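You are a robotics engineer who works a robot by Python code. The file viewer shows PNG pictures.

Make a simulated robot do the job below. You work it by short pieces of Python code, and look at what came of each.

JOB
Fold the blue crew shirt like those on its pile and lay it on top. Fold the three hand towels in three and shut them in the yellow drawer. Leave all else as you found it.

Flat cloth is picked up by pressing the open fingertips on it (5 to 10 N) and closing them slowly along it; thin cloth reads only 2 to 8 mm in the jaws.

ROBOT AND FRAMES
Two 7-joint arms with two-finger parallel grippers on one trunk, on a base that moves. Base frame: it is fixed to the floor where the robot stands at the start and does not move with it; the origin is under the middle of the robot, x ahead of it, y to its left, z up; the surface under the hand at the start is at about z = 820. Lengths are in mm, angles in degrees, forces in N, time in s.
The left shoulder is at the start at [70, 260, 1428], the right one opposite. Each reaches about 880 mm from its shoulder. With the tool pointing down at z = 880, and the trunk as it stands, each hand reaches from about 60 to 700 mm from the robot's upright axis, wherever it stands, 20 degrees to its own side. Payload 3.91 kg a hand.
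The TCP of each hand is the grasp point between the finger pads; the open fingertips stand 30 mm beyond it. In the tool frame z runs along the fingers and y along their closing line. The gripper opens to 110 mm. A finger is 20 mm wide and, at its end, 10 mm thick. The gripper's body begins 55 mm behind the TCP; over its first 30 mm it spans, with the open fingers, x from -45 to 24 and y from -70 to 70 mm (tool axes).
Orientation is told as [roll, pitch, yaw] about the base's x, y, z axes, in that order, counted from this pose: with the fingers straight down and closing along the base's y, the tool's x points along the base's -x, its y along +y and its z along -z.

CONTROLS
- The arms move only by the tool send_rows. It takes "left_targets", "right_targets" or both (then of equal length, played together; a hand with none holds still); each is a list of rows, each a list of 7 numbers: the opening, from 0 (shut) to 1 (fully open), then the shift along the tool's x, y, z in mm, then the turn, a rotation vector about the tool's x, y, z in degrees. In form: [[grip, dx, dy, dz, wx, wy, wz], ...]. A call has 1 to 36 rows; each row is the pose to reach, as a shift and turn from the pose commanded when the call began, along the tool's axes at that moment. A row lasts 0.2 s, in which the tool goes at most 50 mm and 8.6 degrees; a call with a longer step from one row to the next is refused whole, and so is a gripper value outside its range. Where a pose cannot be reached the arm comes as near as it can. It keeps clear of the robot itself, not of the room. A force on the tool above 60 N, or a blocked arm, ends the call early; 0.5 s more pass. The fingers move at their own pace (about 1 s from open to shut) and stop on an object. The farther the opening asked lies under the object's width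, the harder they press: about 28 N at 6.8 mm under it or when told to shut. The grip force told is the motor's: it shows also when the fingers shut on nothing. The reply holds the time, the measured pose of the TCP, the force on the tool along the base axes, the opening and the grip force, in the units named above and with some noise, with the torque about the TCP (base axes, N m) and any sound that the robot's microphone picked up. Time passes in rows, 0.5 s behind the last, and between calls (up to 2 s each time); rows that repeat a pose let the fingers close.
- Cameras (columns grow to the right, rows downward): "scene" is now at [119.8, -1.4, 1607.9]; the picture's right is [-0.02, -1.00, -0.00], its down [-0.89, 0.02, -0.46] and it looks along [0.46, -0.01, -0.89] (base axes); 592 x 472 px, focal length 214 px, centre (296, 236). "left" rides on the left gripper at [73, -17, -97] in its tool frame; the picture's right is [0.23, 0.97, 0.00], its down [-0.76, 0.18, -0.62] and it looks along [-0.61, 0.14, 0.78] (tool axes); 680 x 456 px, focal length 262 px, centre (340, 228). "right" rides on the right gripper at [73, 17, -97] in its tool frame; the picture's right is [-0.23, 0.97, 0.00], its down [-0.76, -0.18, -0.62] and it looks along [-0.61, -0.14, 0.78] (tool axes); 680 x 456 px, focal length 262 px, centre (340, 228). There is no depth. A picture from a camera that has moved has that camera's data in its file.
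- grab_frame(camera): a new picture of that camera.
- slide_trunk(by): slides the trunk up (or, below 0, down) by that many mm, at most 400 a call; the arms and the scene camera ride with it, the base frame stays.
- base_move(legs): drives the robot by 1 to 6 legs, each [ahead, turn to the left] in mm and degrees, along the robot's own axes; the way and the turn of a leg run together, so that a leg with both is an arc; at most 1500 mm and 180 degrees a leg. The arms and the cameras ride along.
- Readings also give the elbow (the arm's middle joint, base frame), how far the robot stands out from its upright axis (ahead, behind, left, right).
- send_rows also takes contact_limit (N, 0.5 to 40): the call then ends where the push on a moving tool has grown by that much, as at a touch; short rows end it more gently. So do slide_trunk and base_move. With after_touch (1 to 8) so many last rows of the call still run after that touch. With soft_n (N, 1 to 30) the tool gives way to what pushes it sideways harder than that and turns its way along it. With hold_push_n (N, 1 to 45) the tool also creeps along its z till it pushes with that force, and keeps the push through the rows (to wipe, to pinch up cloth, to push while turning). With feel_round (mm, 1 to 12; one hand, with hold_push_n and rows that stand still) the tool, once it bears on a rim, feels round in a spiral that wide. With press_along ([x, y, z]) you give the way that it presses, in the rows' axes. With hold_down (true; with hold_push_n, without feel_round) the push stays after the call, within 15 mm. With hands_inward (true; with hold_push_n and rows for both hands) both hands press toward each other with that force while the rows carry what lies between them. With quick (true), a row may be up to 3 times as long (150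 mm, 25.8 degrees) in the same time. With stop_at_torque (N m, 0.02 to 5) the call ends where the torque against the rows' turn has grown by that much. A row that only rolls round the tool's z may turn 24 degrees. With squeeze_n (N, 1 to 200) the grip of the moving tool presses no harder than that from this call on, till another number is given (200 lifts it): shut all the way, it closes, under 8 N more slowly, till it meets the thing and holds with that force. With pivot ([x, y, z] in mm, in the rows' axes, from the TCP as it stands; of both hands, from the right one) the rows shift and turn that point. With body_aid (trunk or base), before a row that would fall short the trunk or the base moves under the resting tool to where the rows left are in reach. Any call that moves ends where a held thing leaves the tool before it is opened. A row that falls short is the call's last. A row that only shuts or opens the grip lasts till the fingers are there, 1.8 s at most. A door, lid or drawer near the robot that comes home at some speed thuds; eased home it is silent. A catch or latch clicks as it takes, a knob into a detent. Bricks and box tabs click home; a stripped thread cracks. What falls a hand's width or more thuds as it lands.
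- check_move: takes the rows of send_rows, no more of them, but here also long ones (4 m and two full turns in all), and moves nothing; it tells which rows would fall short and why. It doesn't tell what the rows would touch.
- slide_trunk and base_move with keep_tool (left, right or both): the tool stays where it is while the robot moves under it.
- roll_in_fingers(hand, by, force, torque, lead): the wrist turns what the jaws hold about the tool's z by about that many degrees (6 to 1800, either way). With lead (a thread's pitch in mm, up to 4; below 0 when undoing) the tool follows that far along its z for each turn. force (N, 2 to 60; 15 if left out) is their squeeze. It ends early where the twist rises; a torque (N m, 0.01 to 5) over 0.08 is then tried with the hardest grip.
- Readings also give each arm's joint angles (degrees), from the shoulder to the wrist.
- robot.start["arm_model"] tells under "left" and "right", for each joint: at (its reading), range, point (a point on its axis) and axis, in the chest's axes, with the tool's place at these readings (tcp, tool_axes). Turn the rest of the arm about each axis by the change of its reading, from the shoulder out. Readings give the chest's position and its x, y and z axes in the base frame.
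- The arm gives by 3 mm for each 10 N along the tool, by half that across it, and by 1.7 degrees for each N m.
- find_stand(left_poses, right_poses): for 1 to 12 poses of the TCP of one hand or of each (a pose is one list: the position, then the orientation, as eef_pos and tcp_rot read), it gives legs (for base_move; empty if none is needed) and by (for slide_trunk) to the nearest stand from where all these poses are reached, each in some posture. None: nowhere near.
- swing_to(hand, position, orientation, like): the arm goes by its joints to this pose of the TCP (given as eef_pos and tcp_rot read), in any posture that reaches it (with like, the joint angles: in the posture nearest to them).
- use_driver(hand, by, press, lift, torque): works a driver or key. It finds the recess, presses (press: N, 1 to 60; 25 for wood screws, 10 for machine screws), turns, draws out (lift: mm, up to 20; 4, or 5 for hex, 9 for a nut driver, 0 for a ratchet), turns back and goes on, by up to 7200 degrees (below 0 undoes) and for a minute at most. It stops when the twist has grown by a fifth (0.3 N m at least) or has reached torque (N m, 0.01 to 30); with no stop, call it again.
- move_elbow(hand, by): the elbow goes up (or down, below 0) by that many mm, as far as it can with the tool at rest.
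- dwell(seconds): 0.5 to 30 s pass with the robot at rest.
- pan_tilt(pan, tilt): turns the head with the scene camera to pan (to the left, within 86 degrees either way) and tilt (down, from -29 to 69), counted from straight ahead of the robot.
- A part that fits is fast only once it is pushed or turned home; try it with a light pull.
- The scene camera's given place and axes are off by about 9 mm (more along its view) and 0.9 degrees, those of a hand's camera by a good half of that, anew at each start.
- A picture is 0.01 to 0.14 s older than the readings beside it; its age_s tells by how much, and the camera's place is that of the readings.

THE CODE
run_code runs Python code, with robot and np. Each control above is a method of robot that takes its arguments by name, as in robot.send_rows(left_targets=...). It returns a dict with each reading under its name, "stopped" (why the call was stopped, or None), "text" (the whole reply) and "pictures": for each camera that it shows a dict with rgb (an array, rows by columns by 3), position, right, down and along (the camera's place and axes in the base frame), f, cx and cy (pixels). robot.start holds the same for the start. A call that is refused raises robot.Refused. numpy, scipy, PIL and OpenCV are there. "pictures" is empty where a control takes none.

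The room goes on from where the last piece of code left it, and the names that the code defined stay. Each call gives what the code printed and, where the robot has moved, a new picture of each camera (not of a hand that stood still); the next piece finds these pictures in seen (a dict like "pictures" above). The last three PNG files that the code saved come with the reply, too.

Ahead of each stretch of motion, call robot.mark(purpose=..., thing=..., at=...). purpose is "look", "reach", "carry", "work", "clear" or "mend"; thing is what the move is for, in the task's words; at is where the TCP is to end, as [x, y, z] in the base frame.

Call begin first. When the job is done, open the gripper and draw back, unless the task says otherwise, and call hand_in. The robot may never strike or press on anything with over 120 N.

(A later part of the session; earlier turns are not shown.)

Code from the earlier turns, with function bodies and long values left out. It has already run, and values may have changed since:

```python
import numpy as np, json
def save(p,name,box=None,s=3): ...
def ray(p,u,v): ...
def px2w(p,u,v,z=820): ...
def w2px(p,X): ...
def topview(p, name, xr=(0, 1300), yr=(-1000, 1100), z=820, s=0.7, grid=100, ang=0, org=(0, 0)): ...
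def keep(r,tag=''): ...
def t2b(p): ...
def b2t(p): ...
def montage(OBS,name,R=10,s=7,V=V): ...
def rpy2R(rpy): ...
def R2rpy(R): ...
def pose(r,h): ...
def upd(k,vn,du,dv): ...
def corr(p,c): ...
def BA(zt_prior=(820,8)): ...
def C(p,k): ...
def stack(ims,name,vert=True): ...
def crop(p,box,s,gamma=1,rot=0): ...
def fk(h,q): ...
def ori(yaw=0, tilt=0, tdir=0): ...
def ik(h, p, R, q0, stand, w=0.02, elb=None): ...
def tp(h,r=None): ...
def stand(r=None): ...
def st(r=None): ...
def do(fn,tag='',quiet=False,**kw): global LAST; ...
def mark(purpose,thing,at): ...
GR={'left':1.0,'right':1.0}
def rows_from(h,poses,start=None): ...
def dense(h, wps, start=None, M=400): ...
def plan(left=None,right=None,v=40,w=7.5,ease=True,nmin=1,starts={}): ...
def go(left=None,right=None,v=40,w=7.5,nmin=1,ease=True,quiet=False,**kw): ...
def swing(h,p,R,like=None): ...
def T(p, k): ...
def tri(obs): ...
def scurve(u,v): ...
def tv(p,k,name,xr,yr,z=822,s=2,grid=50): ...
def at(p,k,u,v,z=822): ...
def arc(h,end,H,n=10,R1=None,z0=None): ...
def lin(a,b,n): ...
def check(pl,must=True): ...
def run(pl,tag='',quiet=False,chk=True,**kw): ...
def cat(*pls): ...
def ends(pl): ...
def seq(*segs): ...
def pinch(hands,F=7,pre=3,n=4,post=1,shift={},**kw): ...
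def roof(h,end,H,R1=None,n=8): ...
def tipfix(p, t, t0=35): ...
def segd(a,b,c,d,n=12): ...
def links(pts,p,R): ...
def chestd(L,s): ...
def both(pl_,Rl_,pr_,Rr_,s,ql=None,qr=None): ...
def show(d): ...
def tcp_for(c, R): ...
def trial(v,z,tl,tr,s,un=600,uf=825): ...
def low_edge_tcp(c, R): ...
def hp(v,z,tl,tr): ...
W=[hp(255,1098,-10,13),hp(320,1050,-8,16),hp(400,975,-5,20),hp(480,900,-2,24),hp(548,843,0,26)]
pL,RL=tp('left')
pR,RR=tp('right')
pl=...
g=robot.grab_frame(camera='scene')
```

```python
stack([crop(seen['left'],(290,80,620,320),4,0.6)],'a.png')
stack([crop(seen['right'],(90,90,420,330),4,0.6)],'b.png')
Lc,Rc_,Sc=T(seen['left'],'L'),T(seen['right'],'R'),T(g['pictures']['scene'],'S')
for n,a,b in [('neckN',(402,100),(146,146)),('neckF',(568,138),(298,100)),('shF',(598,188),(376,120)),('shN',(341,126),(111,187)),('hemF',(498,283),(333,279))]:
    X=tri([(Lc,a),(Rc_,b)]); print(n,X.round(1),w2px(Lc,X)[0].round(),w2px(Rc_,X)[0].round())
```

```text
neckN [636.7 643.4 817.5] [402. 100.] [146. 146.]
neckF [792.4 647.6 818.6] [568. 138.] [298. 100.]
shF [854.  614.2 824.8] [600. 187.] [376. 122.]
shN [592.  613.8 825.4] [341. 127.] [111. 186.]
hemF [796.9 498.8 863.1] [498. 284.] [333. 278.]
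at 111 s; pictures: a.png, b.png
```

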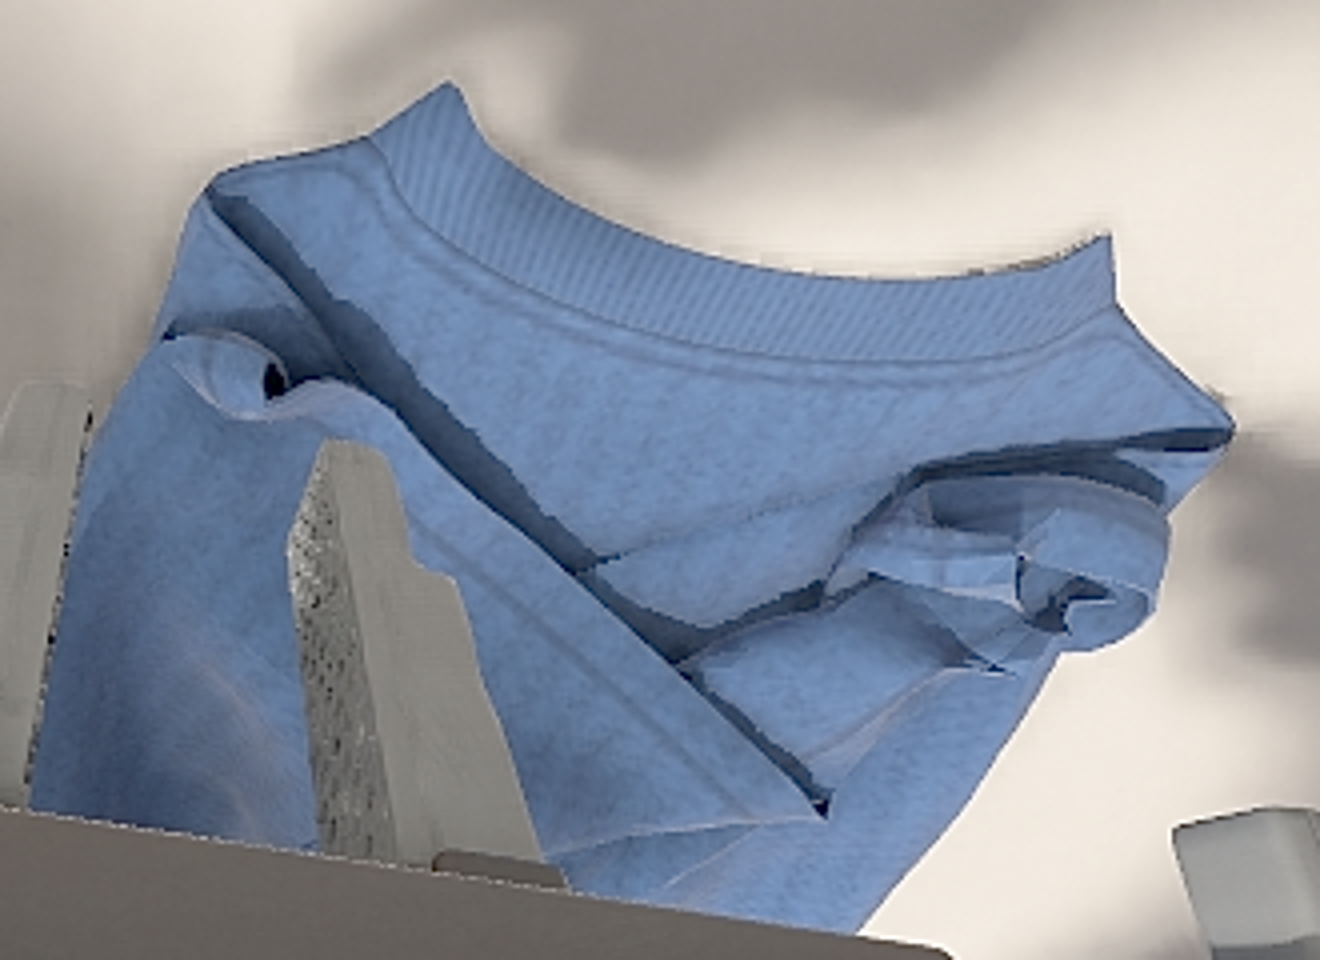

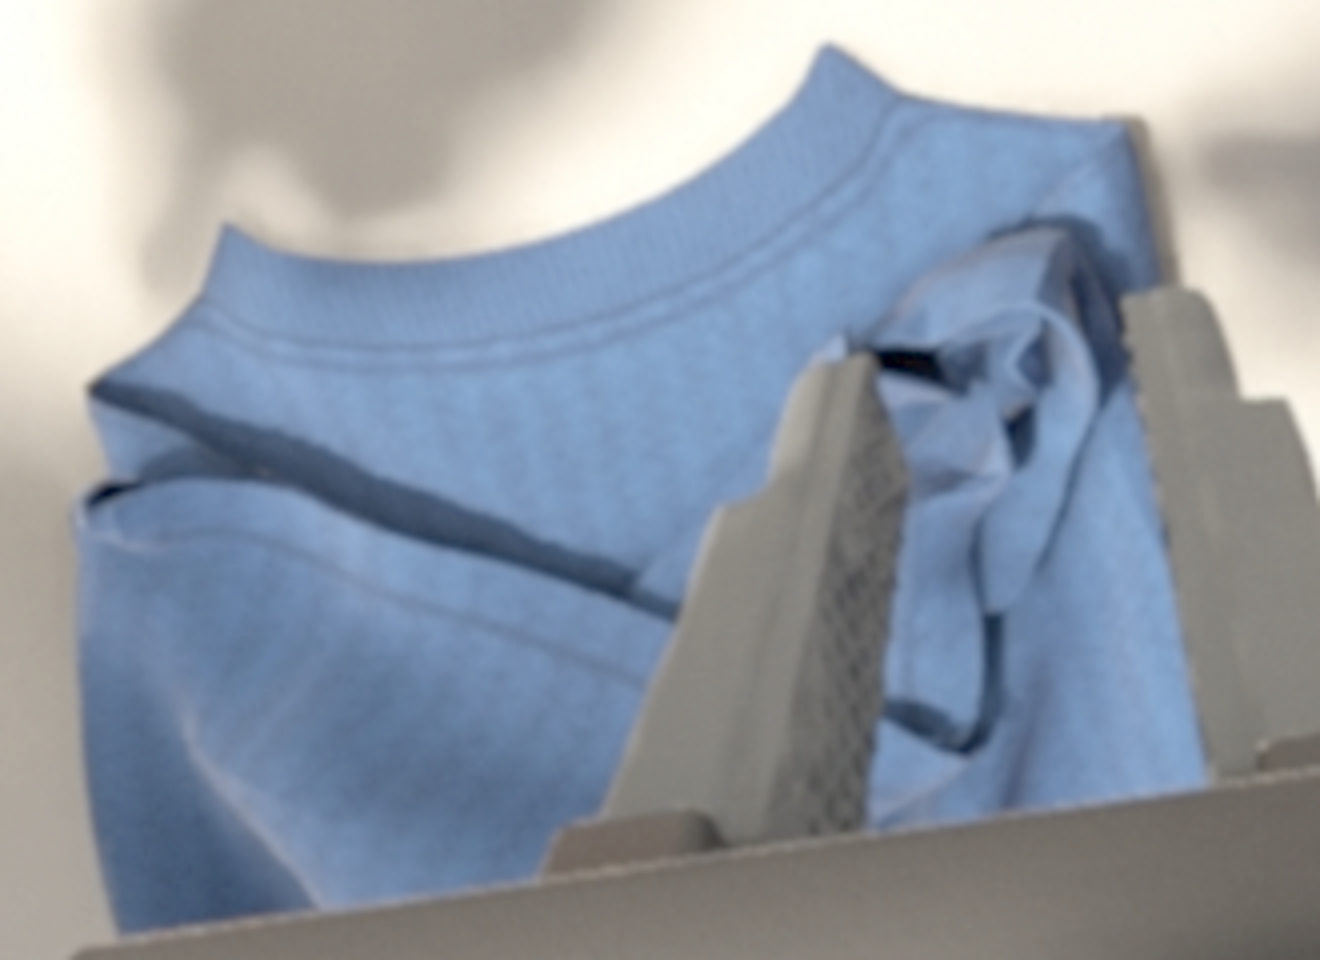

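```python
Rr=ori(-90,8,90); p=low_edge_tcp((768,425,846),Rr)
mark('work','blue crew shirt',p)
go(right=[(tcp_for((785,480,900),ori(-90,15,90)),ori(-90,15,90),0.5),(p+[0,0,20],Rr,0.5),(p,Rr,0.5)],v=30)
```

```text
check n=8: every row is in reach
t 113.5 stopped None stand [ 296.6  260.1   15.8 1281.8]
  left [592.9 602.5 950.7] [  0.   -0.1 -90.2] F [-0.8  0.2 -0.5] gap 32.2 gf 0.1 elb [ 543.  816. 1301.] q [96.0, 37.0, -116.0, 133.0, -70.0, -11.0, 76.0]
  right [768.3 430.1 876. ] [  0.    8.4 -89.9] F [ 0.3 -0.1  0.1] gap 55.3 gf 0.2 elb [ 780.  175. 1228.] q [84.0, -3.0, -111.0, 80.0, -60.0, -4.0, -82.0]
   right joints allow a turn about the tool's z of: [260.0, -110.0]
at 114 s; pictures: scene, right
```

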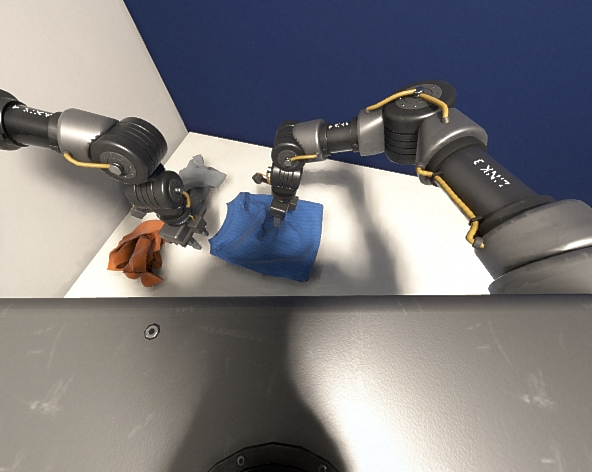

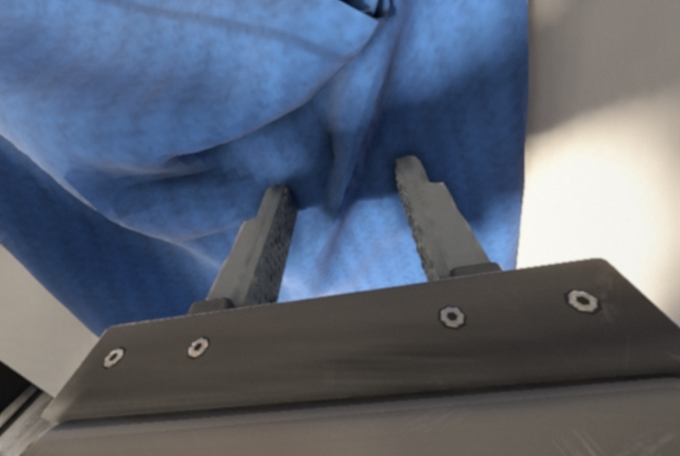

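```python
W=[]
for u,v,z,t in [(766,460,846,12),(766,510,846,18),(772,555,844,23),(778,590,846,26),(790,590,920,26)]:
    R=ori(-90,t,90); W.append((low_edge_tcp((u,v,z),R),R,0.4))
go(right=W,v=20)
g=robot.grab_frame(camera='scene'); gl=robot.grab_frame(camera='left')
tv(g['pictures']['scene'],'S','a.png',(480,950),(150,700),s=2.2,grid=50,z=835);
stack([crop(gl['pictures']['left'],(290,60,620,320),4,0.6)],'b.png')
```

```text
check n=13: every row is in reach
t 117.5 stopped None stand [ 296.6  260.2   15.8 1281.8]
  left [592.8 602.6 950.6] [  0.   -0.1 -90.2] F [-0.1  0.4 -0.2] gap 32.2 gf 0.1 elb [ 543.  816. 1301.] q [96.0, 37.0, -116.0, 133.0, -70.0, -11.0, 76.0]
  right [789.9 586.3 951.5] [ -0.1  25.8 -89.9] F [ 0.5  0.2 -0.5] gap 44.0 gf 0.1 elb [ 743.  246. 1246.] q [86.0, -15.0, -105.0, 57.0, -50.0, 4.0, -90.0]
   right joints allow a turn about the tool's z of: [260.0, -110.0]
at 117 s; pictures: scene, right, a.png, b.png
```

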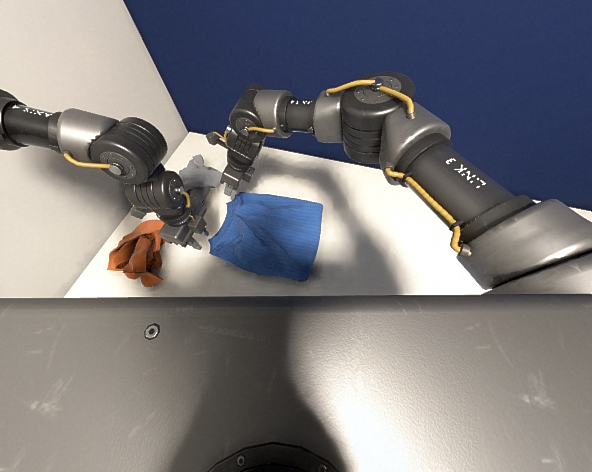

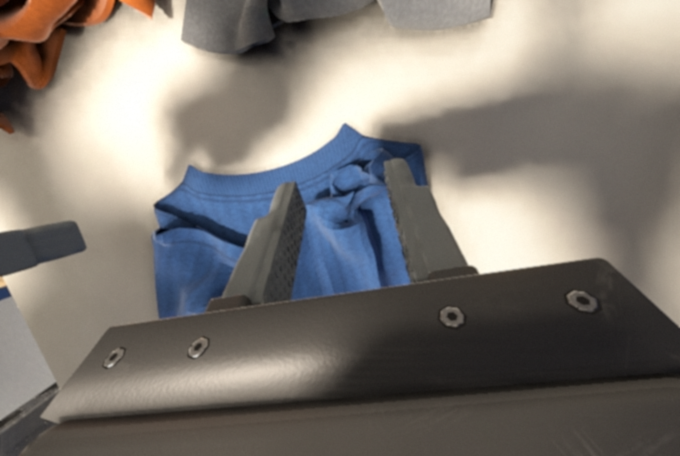

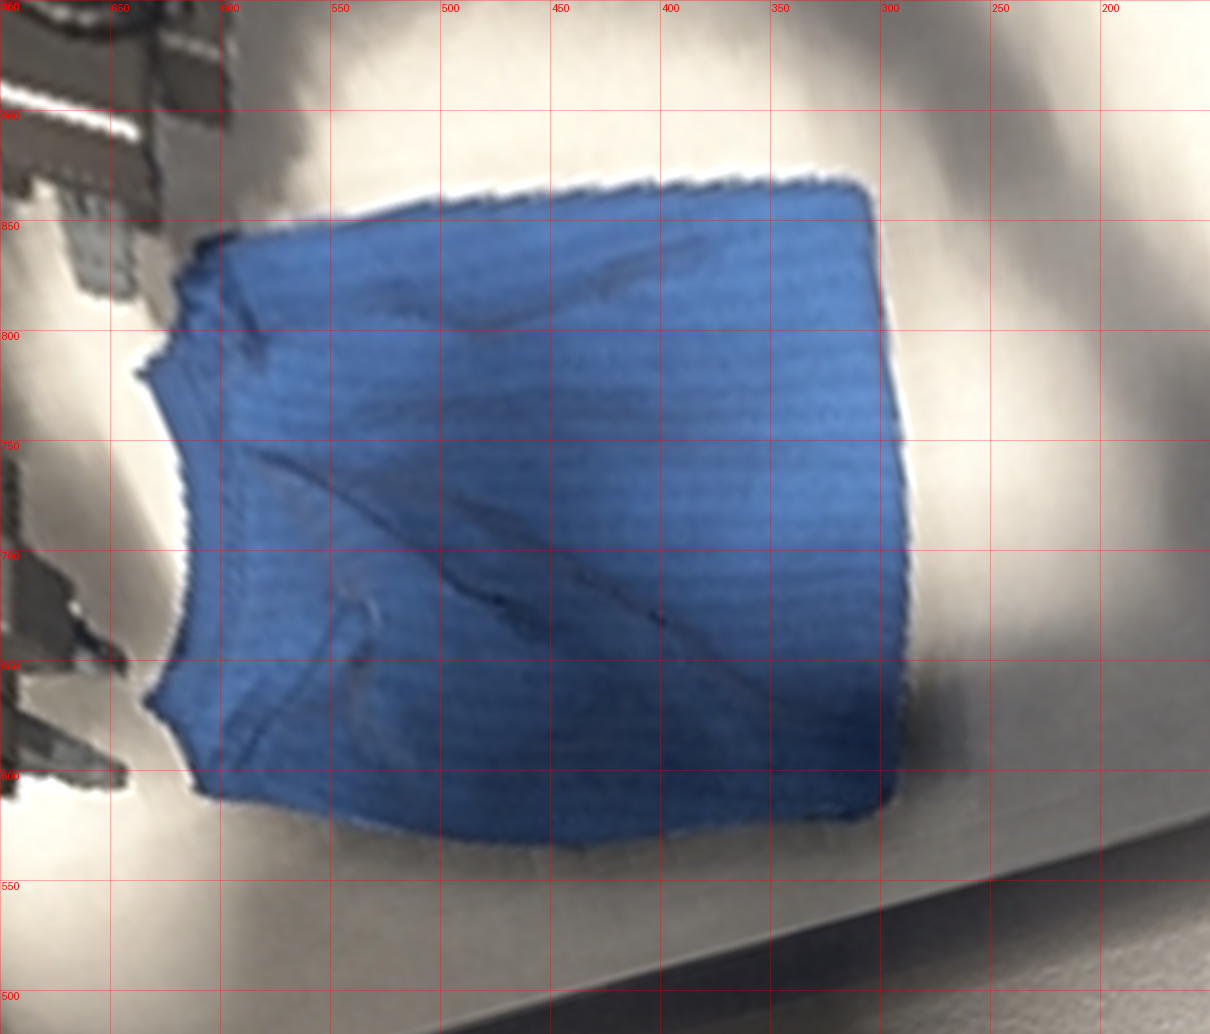

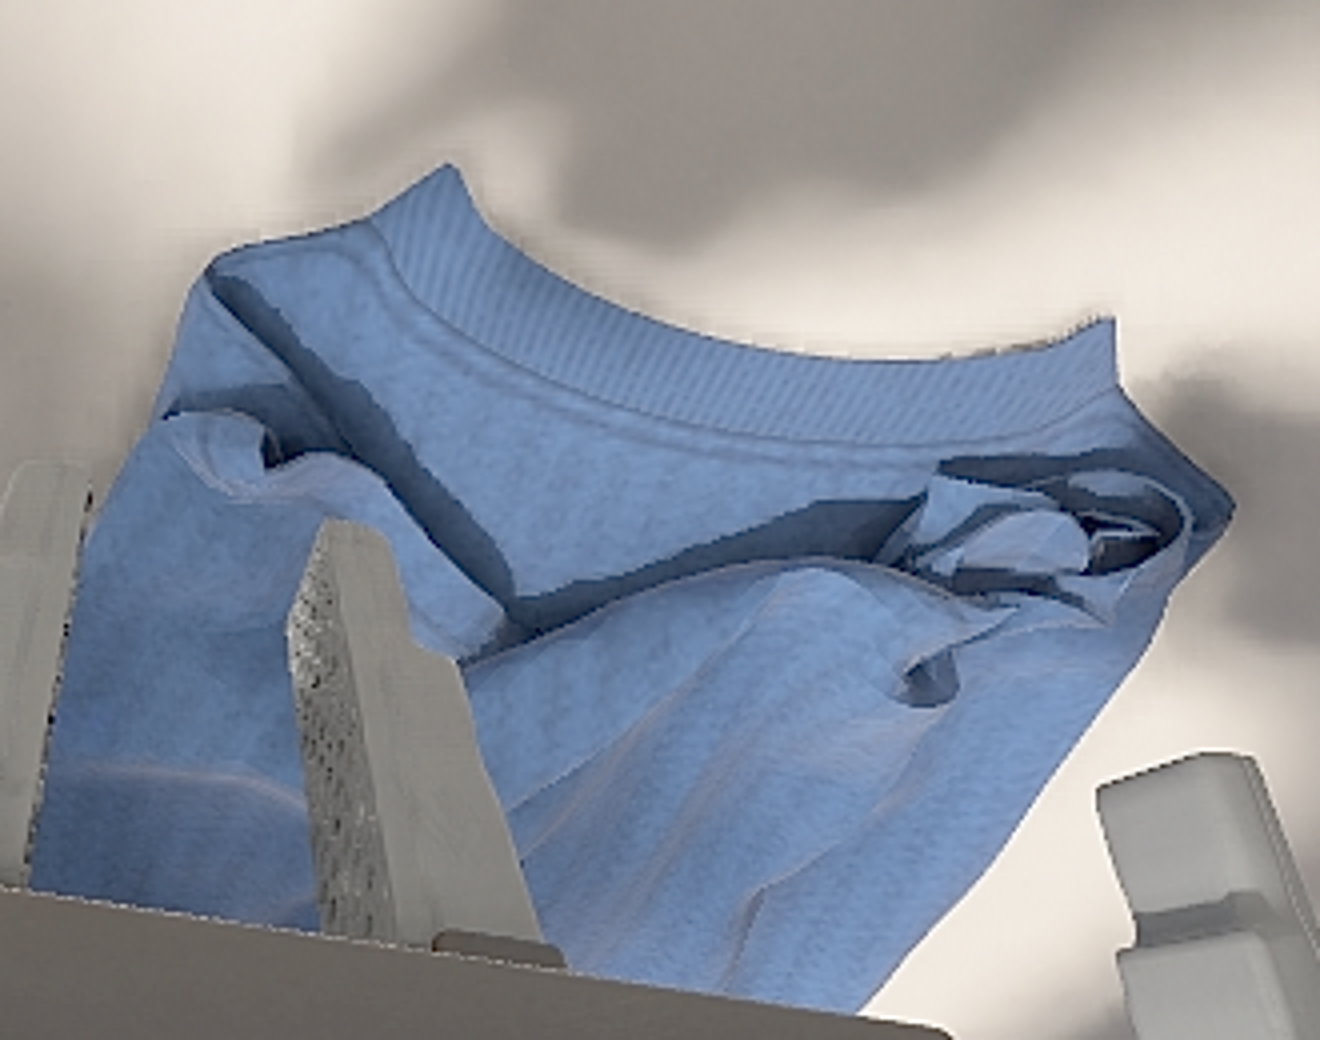

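```python
mark('reach','blue crew shirt',(714,614,880))
do('base_move',legs=[[-190,-16]])
go(left=[((650,560,925),ori(-90),0.8),((714,614,885),ori(-90),0.92)],right=[((700,250,960),ori(-130,10,90),0.7),((740,60,960),ori(180),0.9)],v=42)
```

```text
t 119.7 stopped None stand [ 112.3  236.1   -0.6 1281.7]
  left [492.2 481.1 950.1] [  -0.1   -0.2 -106.5] F [-0.4  0.2 -0.5] gap 32.2 gf 0.0 elb [ 504.  699. 1301.] q [96.0, 37.0, -116.0, 133.0, -70.0, -12.0, 76.0]
  right [676.9 410.5 950.6] [  -0.1   25.8 -106.2] F [ 0.3 -0.1 -0.5] gap 44.0 gf 0.0 elb [ 536.   96. 1246.] q [86.0, -15.0, -105.0, 57.0, -50.0, 4.0, -90.0]
check n=13: every row is in reach
t 122.9 stopped None stand [ 111.3  235.3   -0.6 1282.2]
  left [713.7 613.5 885.7] [ -0.1   0.1 -90.1] F [-0.2  0.5  0.1] gap 100.2 gf 0.1 elb [ 514.  682. 1260.] q [89.0, 34.0, -121.0, 68.0, -60.0, 10.0, 37.0]
  right [739.7  59.5 960.4] [  -0.2   -0.2 -179.7] F [ 0.1 -0.3  0.1] gap 97.9 gf 0.1 elb [ 555.  -75. 1293.] q [94.0, 11.0, -114.0, 63.0, -71.0, 14.0, -38.0]
   left joints allow a turn about the tool's z of: [220.0, -150.0] | right joints allow a turn about the tool's z of: [210.0, -150.0]
at 123 s; pictures: scene, right, left
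```

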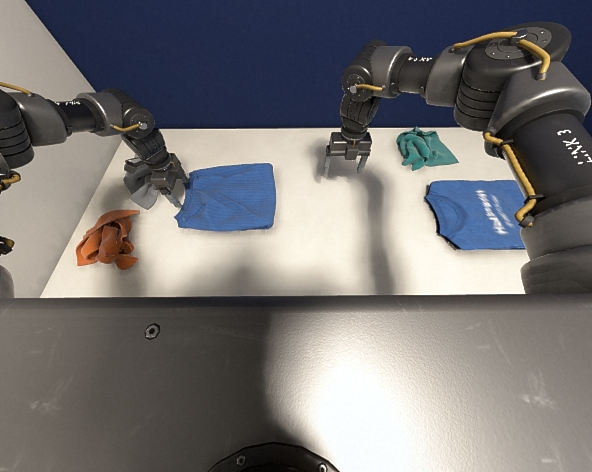

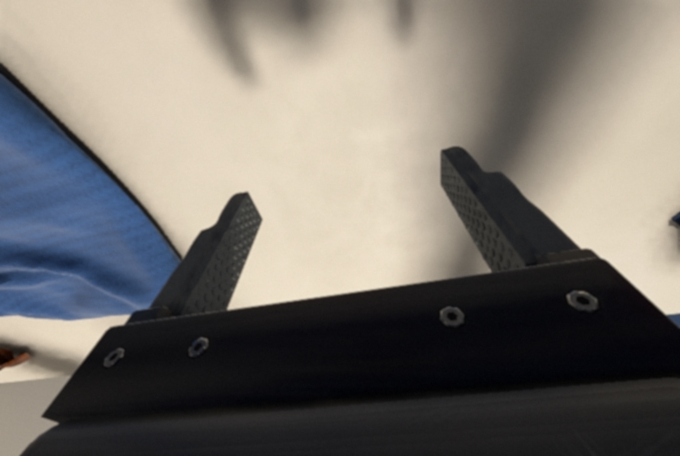

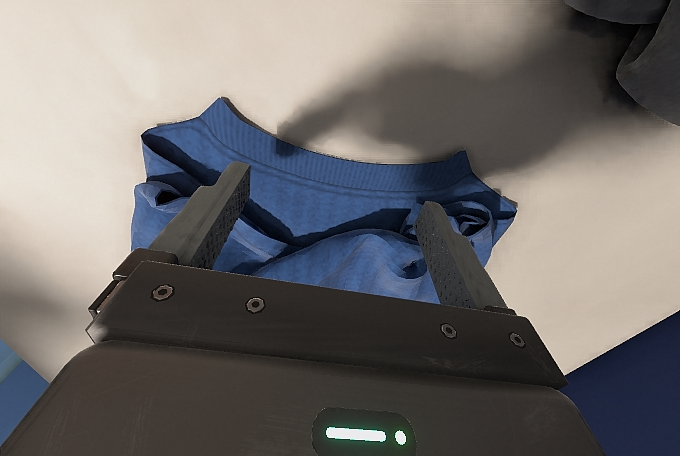

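```python
Lc=T(seen['left'],'L')
print([px2w(Lc,*p,823).round() for p in [(221,97),(466,150),(340,161),(420,164),(280,140)]], px2w(Lc,412,203,840).round())
go(left=[((714,615,856),)],v=15)
do('send_rows','press',left_targets=[[GR['left'],0,0,0,0,0,0]]*3,hold_push_n=4)
p0,R0=tp('left')
W=[]
for a in np.linspace(0,90,10)[1:]:
    ar=np.radians(a); c=np.array([714-25*a/90,335.]); r=280
    W.append(((c[0]-r*np.sin(ar),c[1]+r*np.cos(ar),p0[2]),ori(-90+a)))
W.append(((374,335,p0[2]),ori(0)))
pl=plan(left=W,v=22); check(pl,False)
```

```text
[array([638., 645., 823.]), array([789., 648., 823.]), array([712., 622., 823.]), array([765., 632., 823.]), array([673., 628., 823.])] [763. 612. 840.]
check n=2: every row is in reach
t 123.7 stopped None stand [ 111.4  235.5   -0.6 1282.2]
  left [713.6 615.3 856.3] [ -0.1   0.1 -90.1] F [-0.4  0.4 -0.3] gap 100.2 gf 0.1 elb [ 515.  675. 1239.] q [85.0, 33.0, -121.0, 64.0, -58.0, 10.0, 35.0]
  right [739.8  59.7 960.5] [  -0.1   -0.2 -179.7] F [0. 0. 0.] gap 97.9 gf 0.1 elb [ 555.  -75. 1293.] q [94.0, 11.0, -114.0, 63.0, -71.0, 14.0, -38.0]
   left joints allow a turn about the tool's z of: [220.0, -150.0]
t 124.6 stopped None stand [ 111.   235.1   -0.5 1282.3]
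  left [714.3 614.9 853.1] [  0.1   0.1 -90.1] F [-0.7  1.   3.3] gap 100.1 gf 0.0 elb [ 516.  673. 1236.] q [85.0, 33.0, -121.0, 63.0, -58.0, 10.0, 35.0]
  right [739.6  59.5 960.6] [  -0.2   -0.1 -179.7] F [ 0.  -0.1 -0.1] gap 97.9 gf 0.0 elb [ 555.  -75. 1293.] q [94.0, 11.0, -114.0, 63.0, -71.0, 14.0, -38.0]
   left joints allow a turn about the tool's z of: [220.0, -160.0]
check n=24: left hand would fall short: row 18, 19, 20, 21, 22, 23, 24 (row 18: joint 5, 7 at its end (1 is at the shoulder); short by 17.0 mm and 3.0 degrees; another posture of the arm reaches the last pose; with body_aid the robot looks for a place from which the rows are in reach)
at 125 s; pictures: scene, left
```

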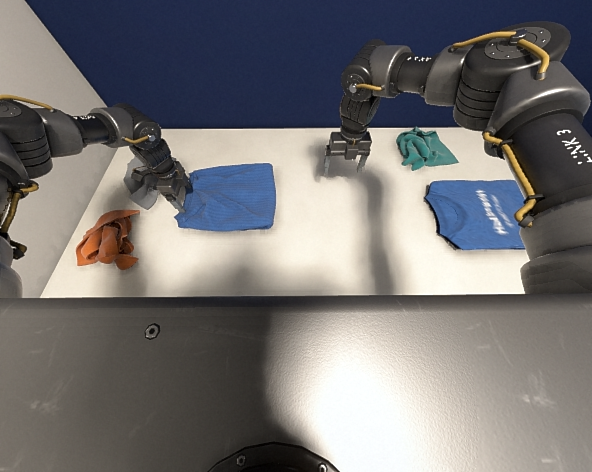

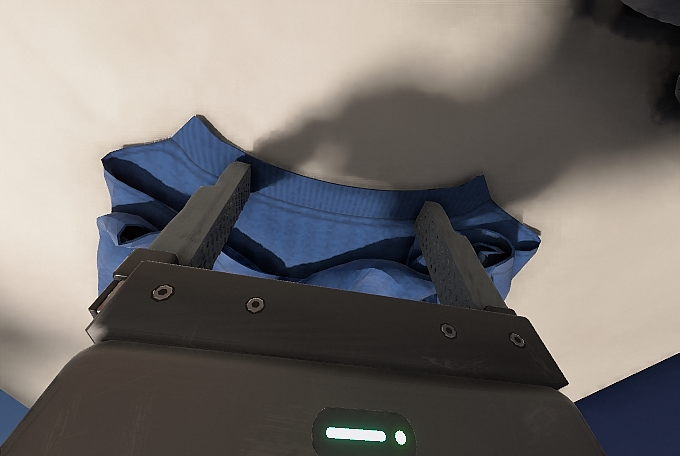

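```python
mark('carry','blue crew shirt',W[4][0])
pl=plan(left=W[:5],v=22); run(pl,hold_push_n=4)
g=robot.grab_frame(camera='scene')
tv(g['pictures']['scene'],'S','a.png',(350,950),(100,750),s=1.8,grid=50,z=835);
```

```text
check n=13: every row is in reach
t 127.7 stopped None stand [ 111.2  235.1   -0.6 1282.2]
  left [485.5 514.5 852.2] [  0.1  -0.2 -40.1] F [1.4 1.5 4.4] gap 100.1 gf 0.0 elb [ 466.  734. 1200.] q [76.0, 44.0, -110.0, 122.0, -69.0, -24.0, 126.0]
  right [739.7  59.5 960.4] [  -0.2   -0.2 -179.7] F [-0.1 -0.1 -0.1] gap 97.9 gf 0.0 elb [ 555.  -75. 1293.] q [94.0, 11.0, -114.0, 63.0, -71.0, 14.0, -38.0]
   left joints allow a turn about the tool's z of: [300.0, -40.0]
at 128 s; pictures: scene, left, a.png
```

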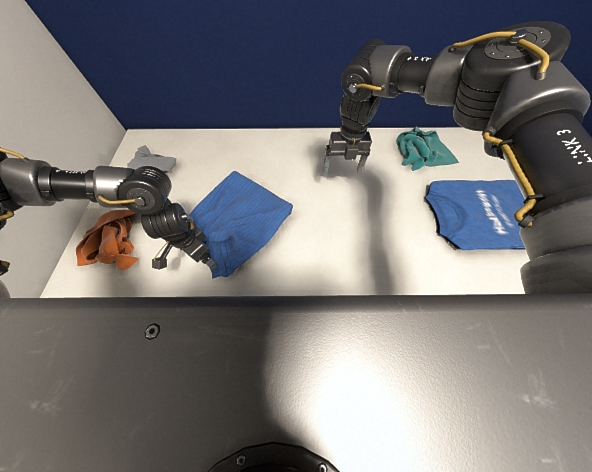

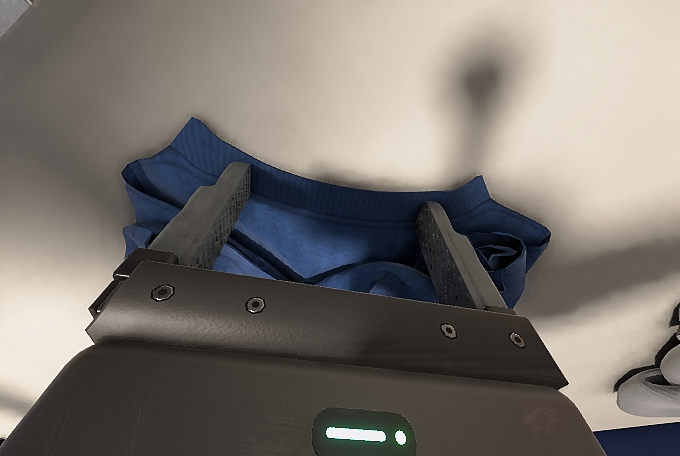

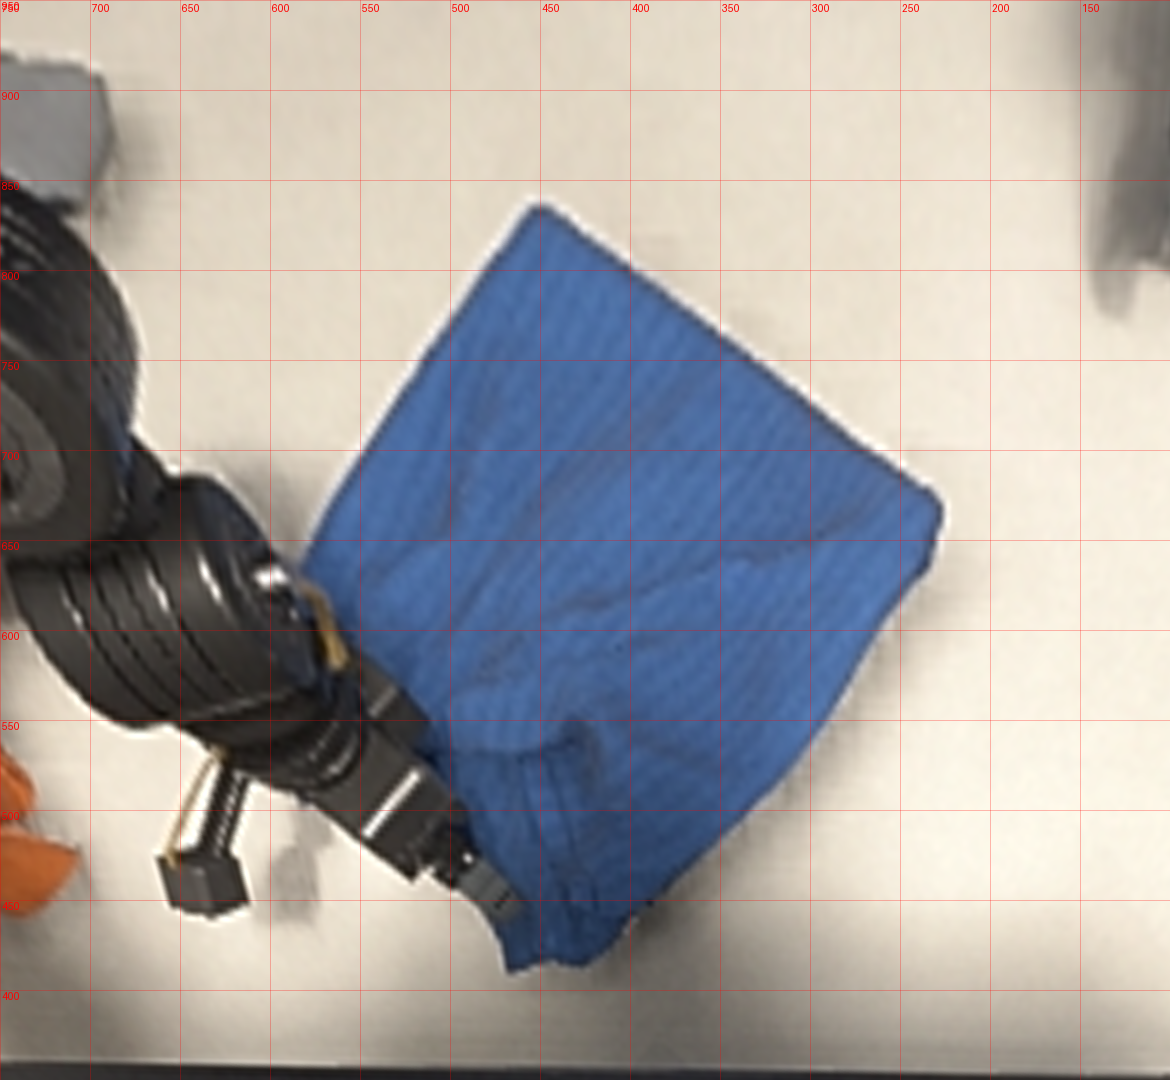

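```python
p0,R0=tp('left')
for tmax in (20,28,35):
    W=[]
    for a,t in [(60,.3),(70,.6),(80,.85),(89,1)]:
        ar=np.radians(a); c=np.array([714-25*a/90,335.]); r=270
        R=ori(-90+a,tmax*t,90+a)
        W.append((low_edge_tcp((c[0]-r*np.sin(ar),c[1]+r*np.cos(ar),822.3),R),R))
    W.append((low_edge_tcp((378,337,822.3),R),R))
    pl=plan(left=W,v=22)
    if check(pl,False): break
print(tmax)
if check(pl,False):
    mark('carry','blue crew shirt',W[-1][0]); run(pl,chk=False,hold_push_n=4)
    g=robot.grab_frame(camera='scene')
    tv(g['pictures']['scene'],'S','a.png',(330,950),(100,750),s=1.8,grid=50,z=835);
```

```text
check n=12: left hand would fall short: row 7, 8, 9, 10, 11, 12 (row 7: joint 5, 7 at its end (1 is at the shoulder); short by 7.0 mm and 2.0 degrees; another posture of the arm reaches the last pose; with body_aid the robot looks for a place from which the rows are in reach)
check n=12: left hand would fall short: row 9, 10, 11, 12 (row 9: joint 5, 7 at its end (1 is at the shoulder); short by 20.0 mm and 4.0 degrees; another posture of the arm reaches the last pose; with body_aid the robot looks for a place from which the rows are in reach)
check n=12: left hand would fall short: row 10, 11, 12 (row 10: joint 5, 7 at its end (1 is at the shoulder); short by 4.0 mm and 1.0 degrees; another posture of the arm reaches the last pose; with body_aid the robot looks for a place from which the rows are in reach)
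35
check n=12: left hand would fall short: row 10, 11, 12 (row 10: joint 5, 7 at its end (1 is at the shoulder); short by 4.0 mm and 1.0 degrees; another posture of the arm reaches the last pose; with body_aid the robot looks for a place from which the rows are in reach)
at 128 s; pictures: scene
```

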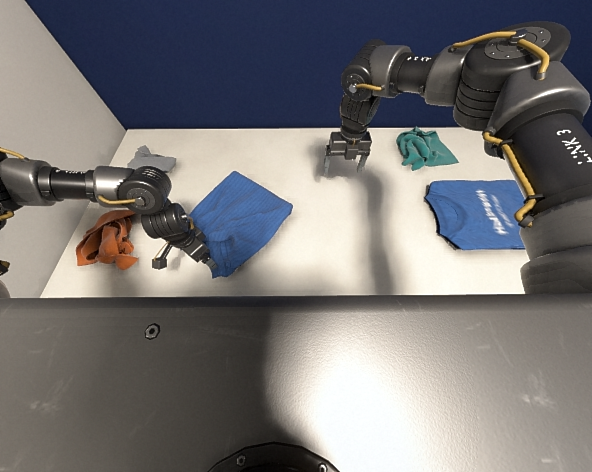

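```python
for tmax,af in ((36,86),(38,85),(40,83)):
    W=[]
    for a,t in [(60,.3),(69,.6),(78,.85),(af,1)]:
        ar=np.radians(a); c=np.array([714-25*a/90,335.]); r=270
        R=ori(-90+a,tmax*t,90+a)
        W.append((low_edge_tcp((c[0]-r*np.sin(ar),c[1]+r*np.cos(ar),822.3),R),R))
    W.append((low_edge_tcp((380,356,822.3),R),R))
    pl=plan(left=W,v=22); ok=check(pl,False)
    if ok: break
print(tmax,af)
if ok:
    mark('carry','blue crew shirt',W[-1][0]); run(pl,chk=False,hold_push_n=4)
    g=robot.grab_frame(camera='scene')
    tv(g['pictures']['scene'],'S','a.png',(330,950),(100,750),s=1.8,grid=50,z=835);
```

```text
check n=12: left hand would fall short: row 12 (row 12: joint 5, 7 at its end (1 is at the shoulder); short by 10.0 mm and 0.0 degrees; another posture of the arm reaches the last pose; with body_aid the robot looks for a place from which the rows are in reach)
check n=11: every row is in reach
38 85
t 130.5 stopped None stand [ 111.2  235.2   -0.6 1282.2]
  left [395.5 354.5 855.7] [ 0.  38.2 -5. ] F [-1.4  3.5 -1.2] gap 100.2 gf 0.1 elb [ 527.  564. 1136.] q [68.0, 16.0, -102.0, 103.0, -82.0, 13.0, 173.0]
  right [739.6  59.4 960.6] [  -0.2   -0.2 -179.7] F [-0.2 -0.2  0. ] gap 97.9 gf 0.1 elb [ 555.  -75. 1293.] q [94.0, 11.0, -114.0, 63.0, -71.0, 14.0, -38.0]
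   left joints allow a turn about the tool's z of: [350.0, 0.0]
at 131 s; pictures: scene, left, a.png
```

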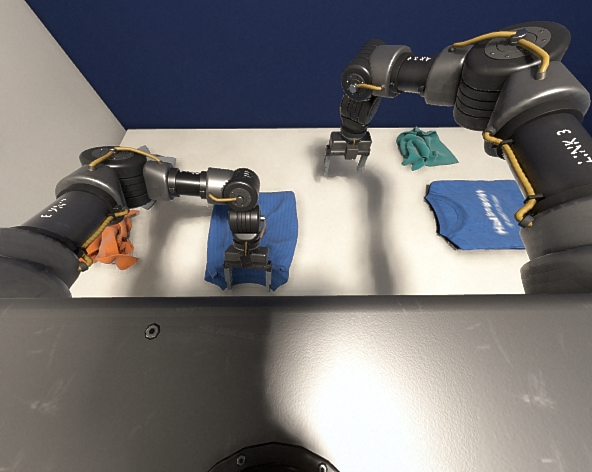

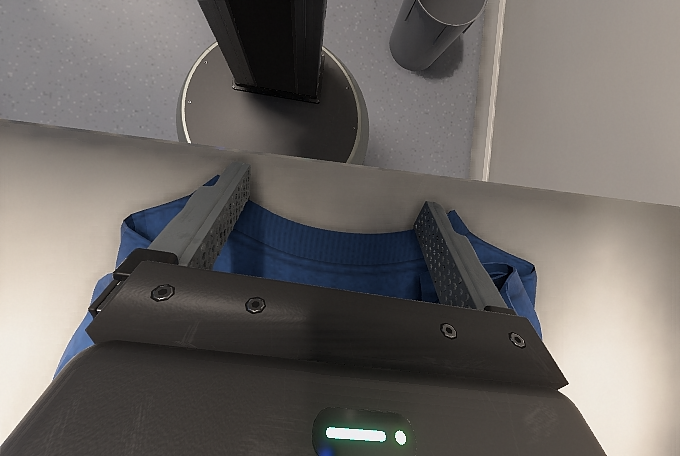

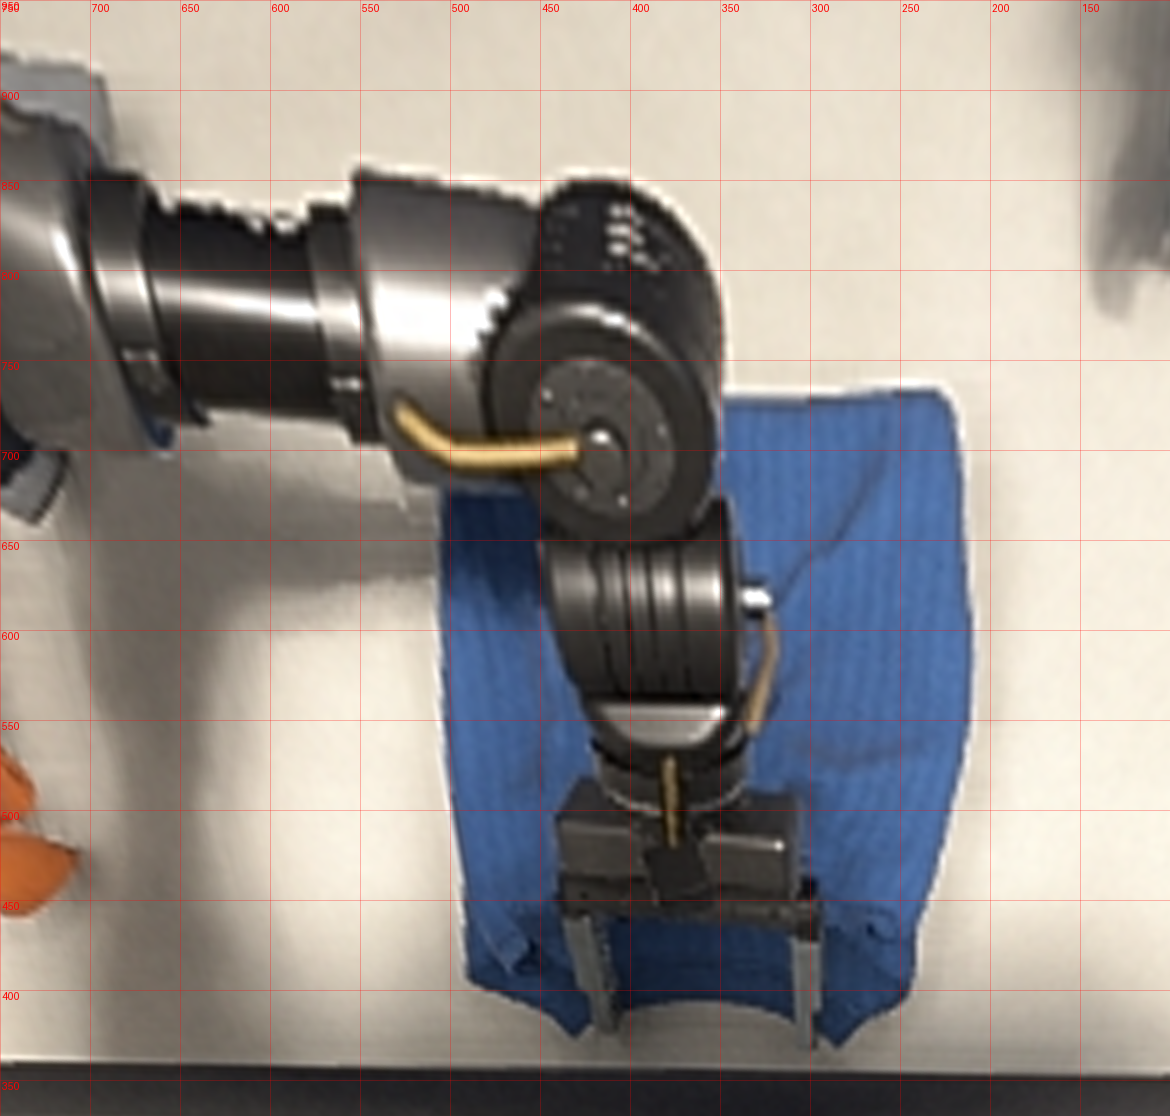

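```python
Lc=T(seen['left'],'L'); print('bin',px2w(Lc,420,60,0).round(),px2w(Lc,455,10,300).round())
mark('work','blue crew shirt',(645,360,855))
pl=seq(dict(left=[((420,358,900),ori(-8,-30)),((560,360,935),ori(-8,-15)),((735,360,920),ori(-2,0)),((768,360,880),ori(0)),((765,360,855),)],v=42),
       dict(left=[((645,360,855),)],v=18),
       dict(left=[((660,360,885),),((640,380,950),ori(-20))],v=35))
run(pl)
g=robot.grab_frame(camera='scene')
tv(g['pictures']['scene'],'S','a.png',(330,950),(100,750),s=1.8,grid=50,z=835);
```

```text
bin [-289.  739.   -0.] [-236.  705.  300.]
check n=26: left hand would fall short: row 1, 2, 3 (row 1: joint 5, 7 at its end (1 is at the shoulder); short by 14.0 mm and 3.0 degrees; another posture of the arm reaches the last pose; with body_aid the robot looks for a place from which the rows are in reach)
Traceback (most recent call last):
  File "code53", line 7, in <module>
    run(pl)
    ~~~^^^^
  File "code24", line 10, in run
    if chk: check(pl)
            ~~~~~^^^^
  File "code24", line 7, in check
    if must and not ok: raise RuntimeError('not in reach')
                        ^^^^^^^^^^^^^^^^^^^^^^^^^^^^^^^^^^
RuntimeError: not in reach
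at 131 s; pictures: scene
```

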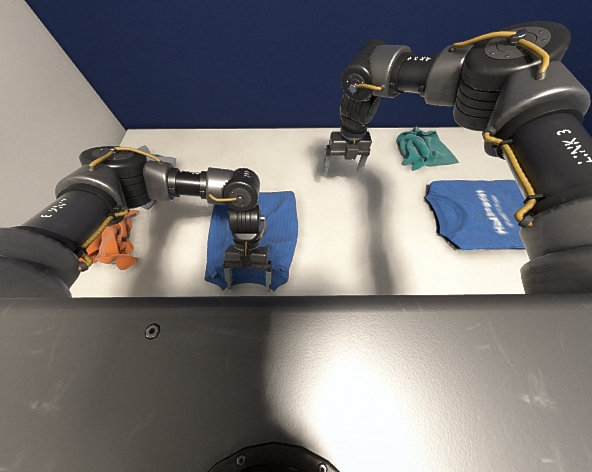

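```python
pl=seq(dict(left=[((425,357,895),ori(-14,-37)),((560,360,930),ori(-14,-22)),((735,360,920),ori(-3,-3)),((768,360,880),ori(0)),((765,360,855),)],v=42),
       dict(left=[((645,360,855),)],v=18),
       dict(left=[((660,360,885),ori(-5)),((640,380,950),ori(-30))],v=35))
run(pl)
g=robot.grab_frame(camera='scene')
tv(g['pictures']['scene'],'S','a.png',(330,950),(100,750),s=1.8,grid=50,z=835);
```

```text
check n=27: every row is in reach
t 136.5 stopped None stand [ 111.5  235.3   -0.6 1280.7]
  left [639.6 380.7 950.7] [ -0.2  -0.1 -30. ] F [-0.1  0.3  0. ] gap 100.2 gf 0.0 elb [ 553.  582. 1306.] q [96.0, 18.0, -114.0, 96.0, -67.0, 3.0, 138.0]
  right [739.2  59.1 960.1] [ -0.1  -0.1 179.8] F [ 0.  -0.1 -0.2] gap 97.9 gf 0.0 elb [ 554.  -76. 1292.] q [94.0, 11.0, -114.0, 63.0, -71.0, 14.0, -37.0]
   left joints allow a turn about the tool's z of: [320.0, -40.0]
at 137 s; pictures: scene, left, a.png
```

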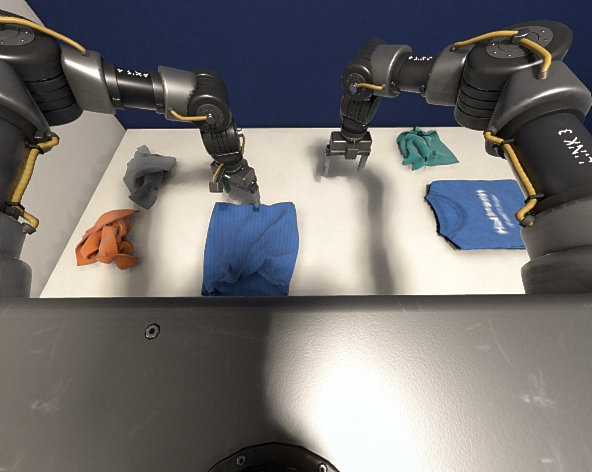

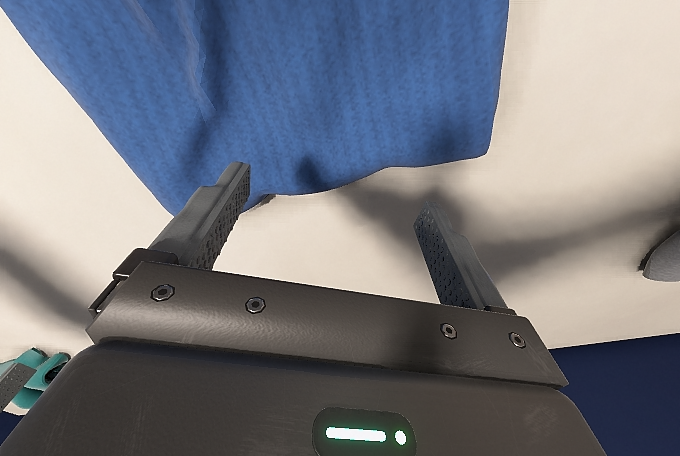

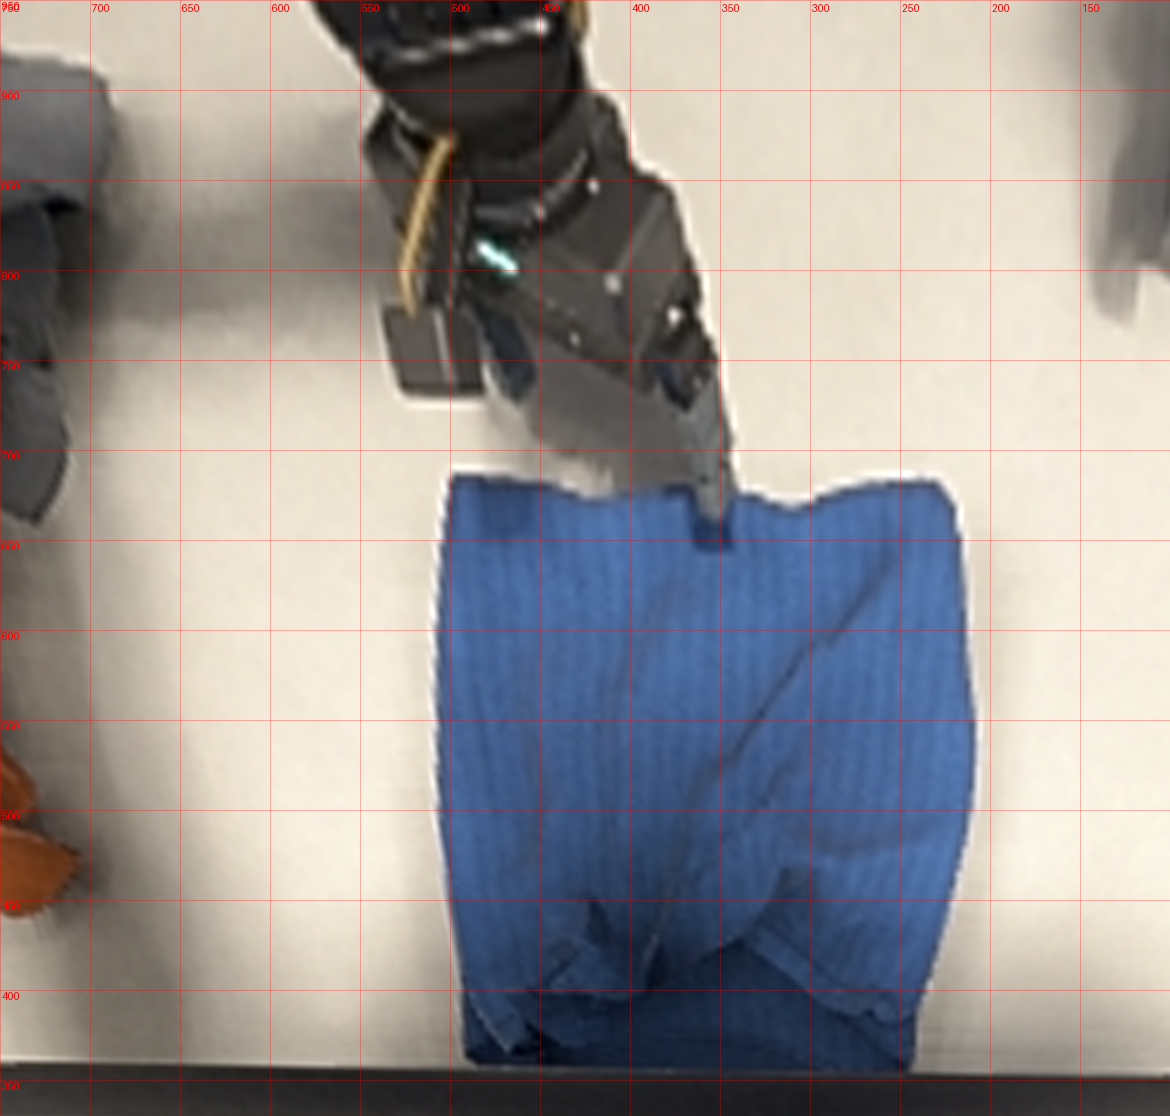

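```python
mark('work','blue crew shirt',(585,360,854))
pl=seq(dict(left=[((700,363,900),ori(-8),1.0),((706,361,854),ori(0),1.0)],v=40),
       dict(left=[((582,361,854),)],v=18),
       dict(left=[((625,361,870),ori(-4)),((610,400,960),ori(-35))],v=35))
run(pl)
g=robot.grab_frame(camera='scene')
tv(g['pictures']['scene'],'S','a.png',(330,950),(100,750),s=1.8,grid=50,z=835);
```

```text
check n=22: every row is in reach
t 141.4 stopped None stand [ 111.4  235.    -0.6 1279.9]
  left [609.6 400.3 959.7] [  0.5   0.  -34.8] F [ 0.1  0.3 -0.2] gap 110.0 gf 0.1 elb [ 545.  607. 1314.] q [98.0, 22.0, -114.0, 105.0, -68.0, 1.0, 138.0]
  right [739.4  59.1 960.4] [ -0.1  -0.1 179.8] F [ 0.  -0.1 -0.1] gap 97.9 gf 0.2 elb [ 554.  -76. 1292.] q [94.0, 11.0, -113.0, 63.0, -71.0, 14.0, -37.0]
   left joints allow a turn about the tool's z of: [310.0, -30.0]
at 142 s; pictures: scene, left, a.png
```

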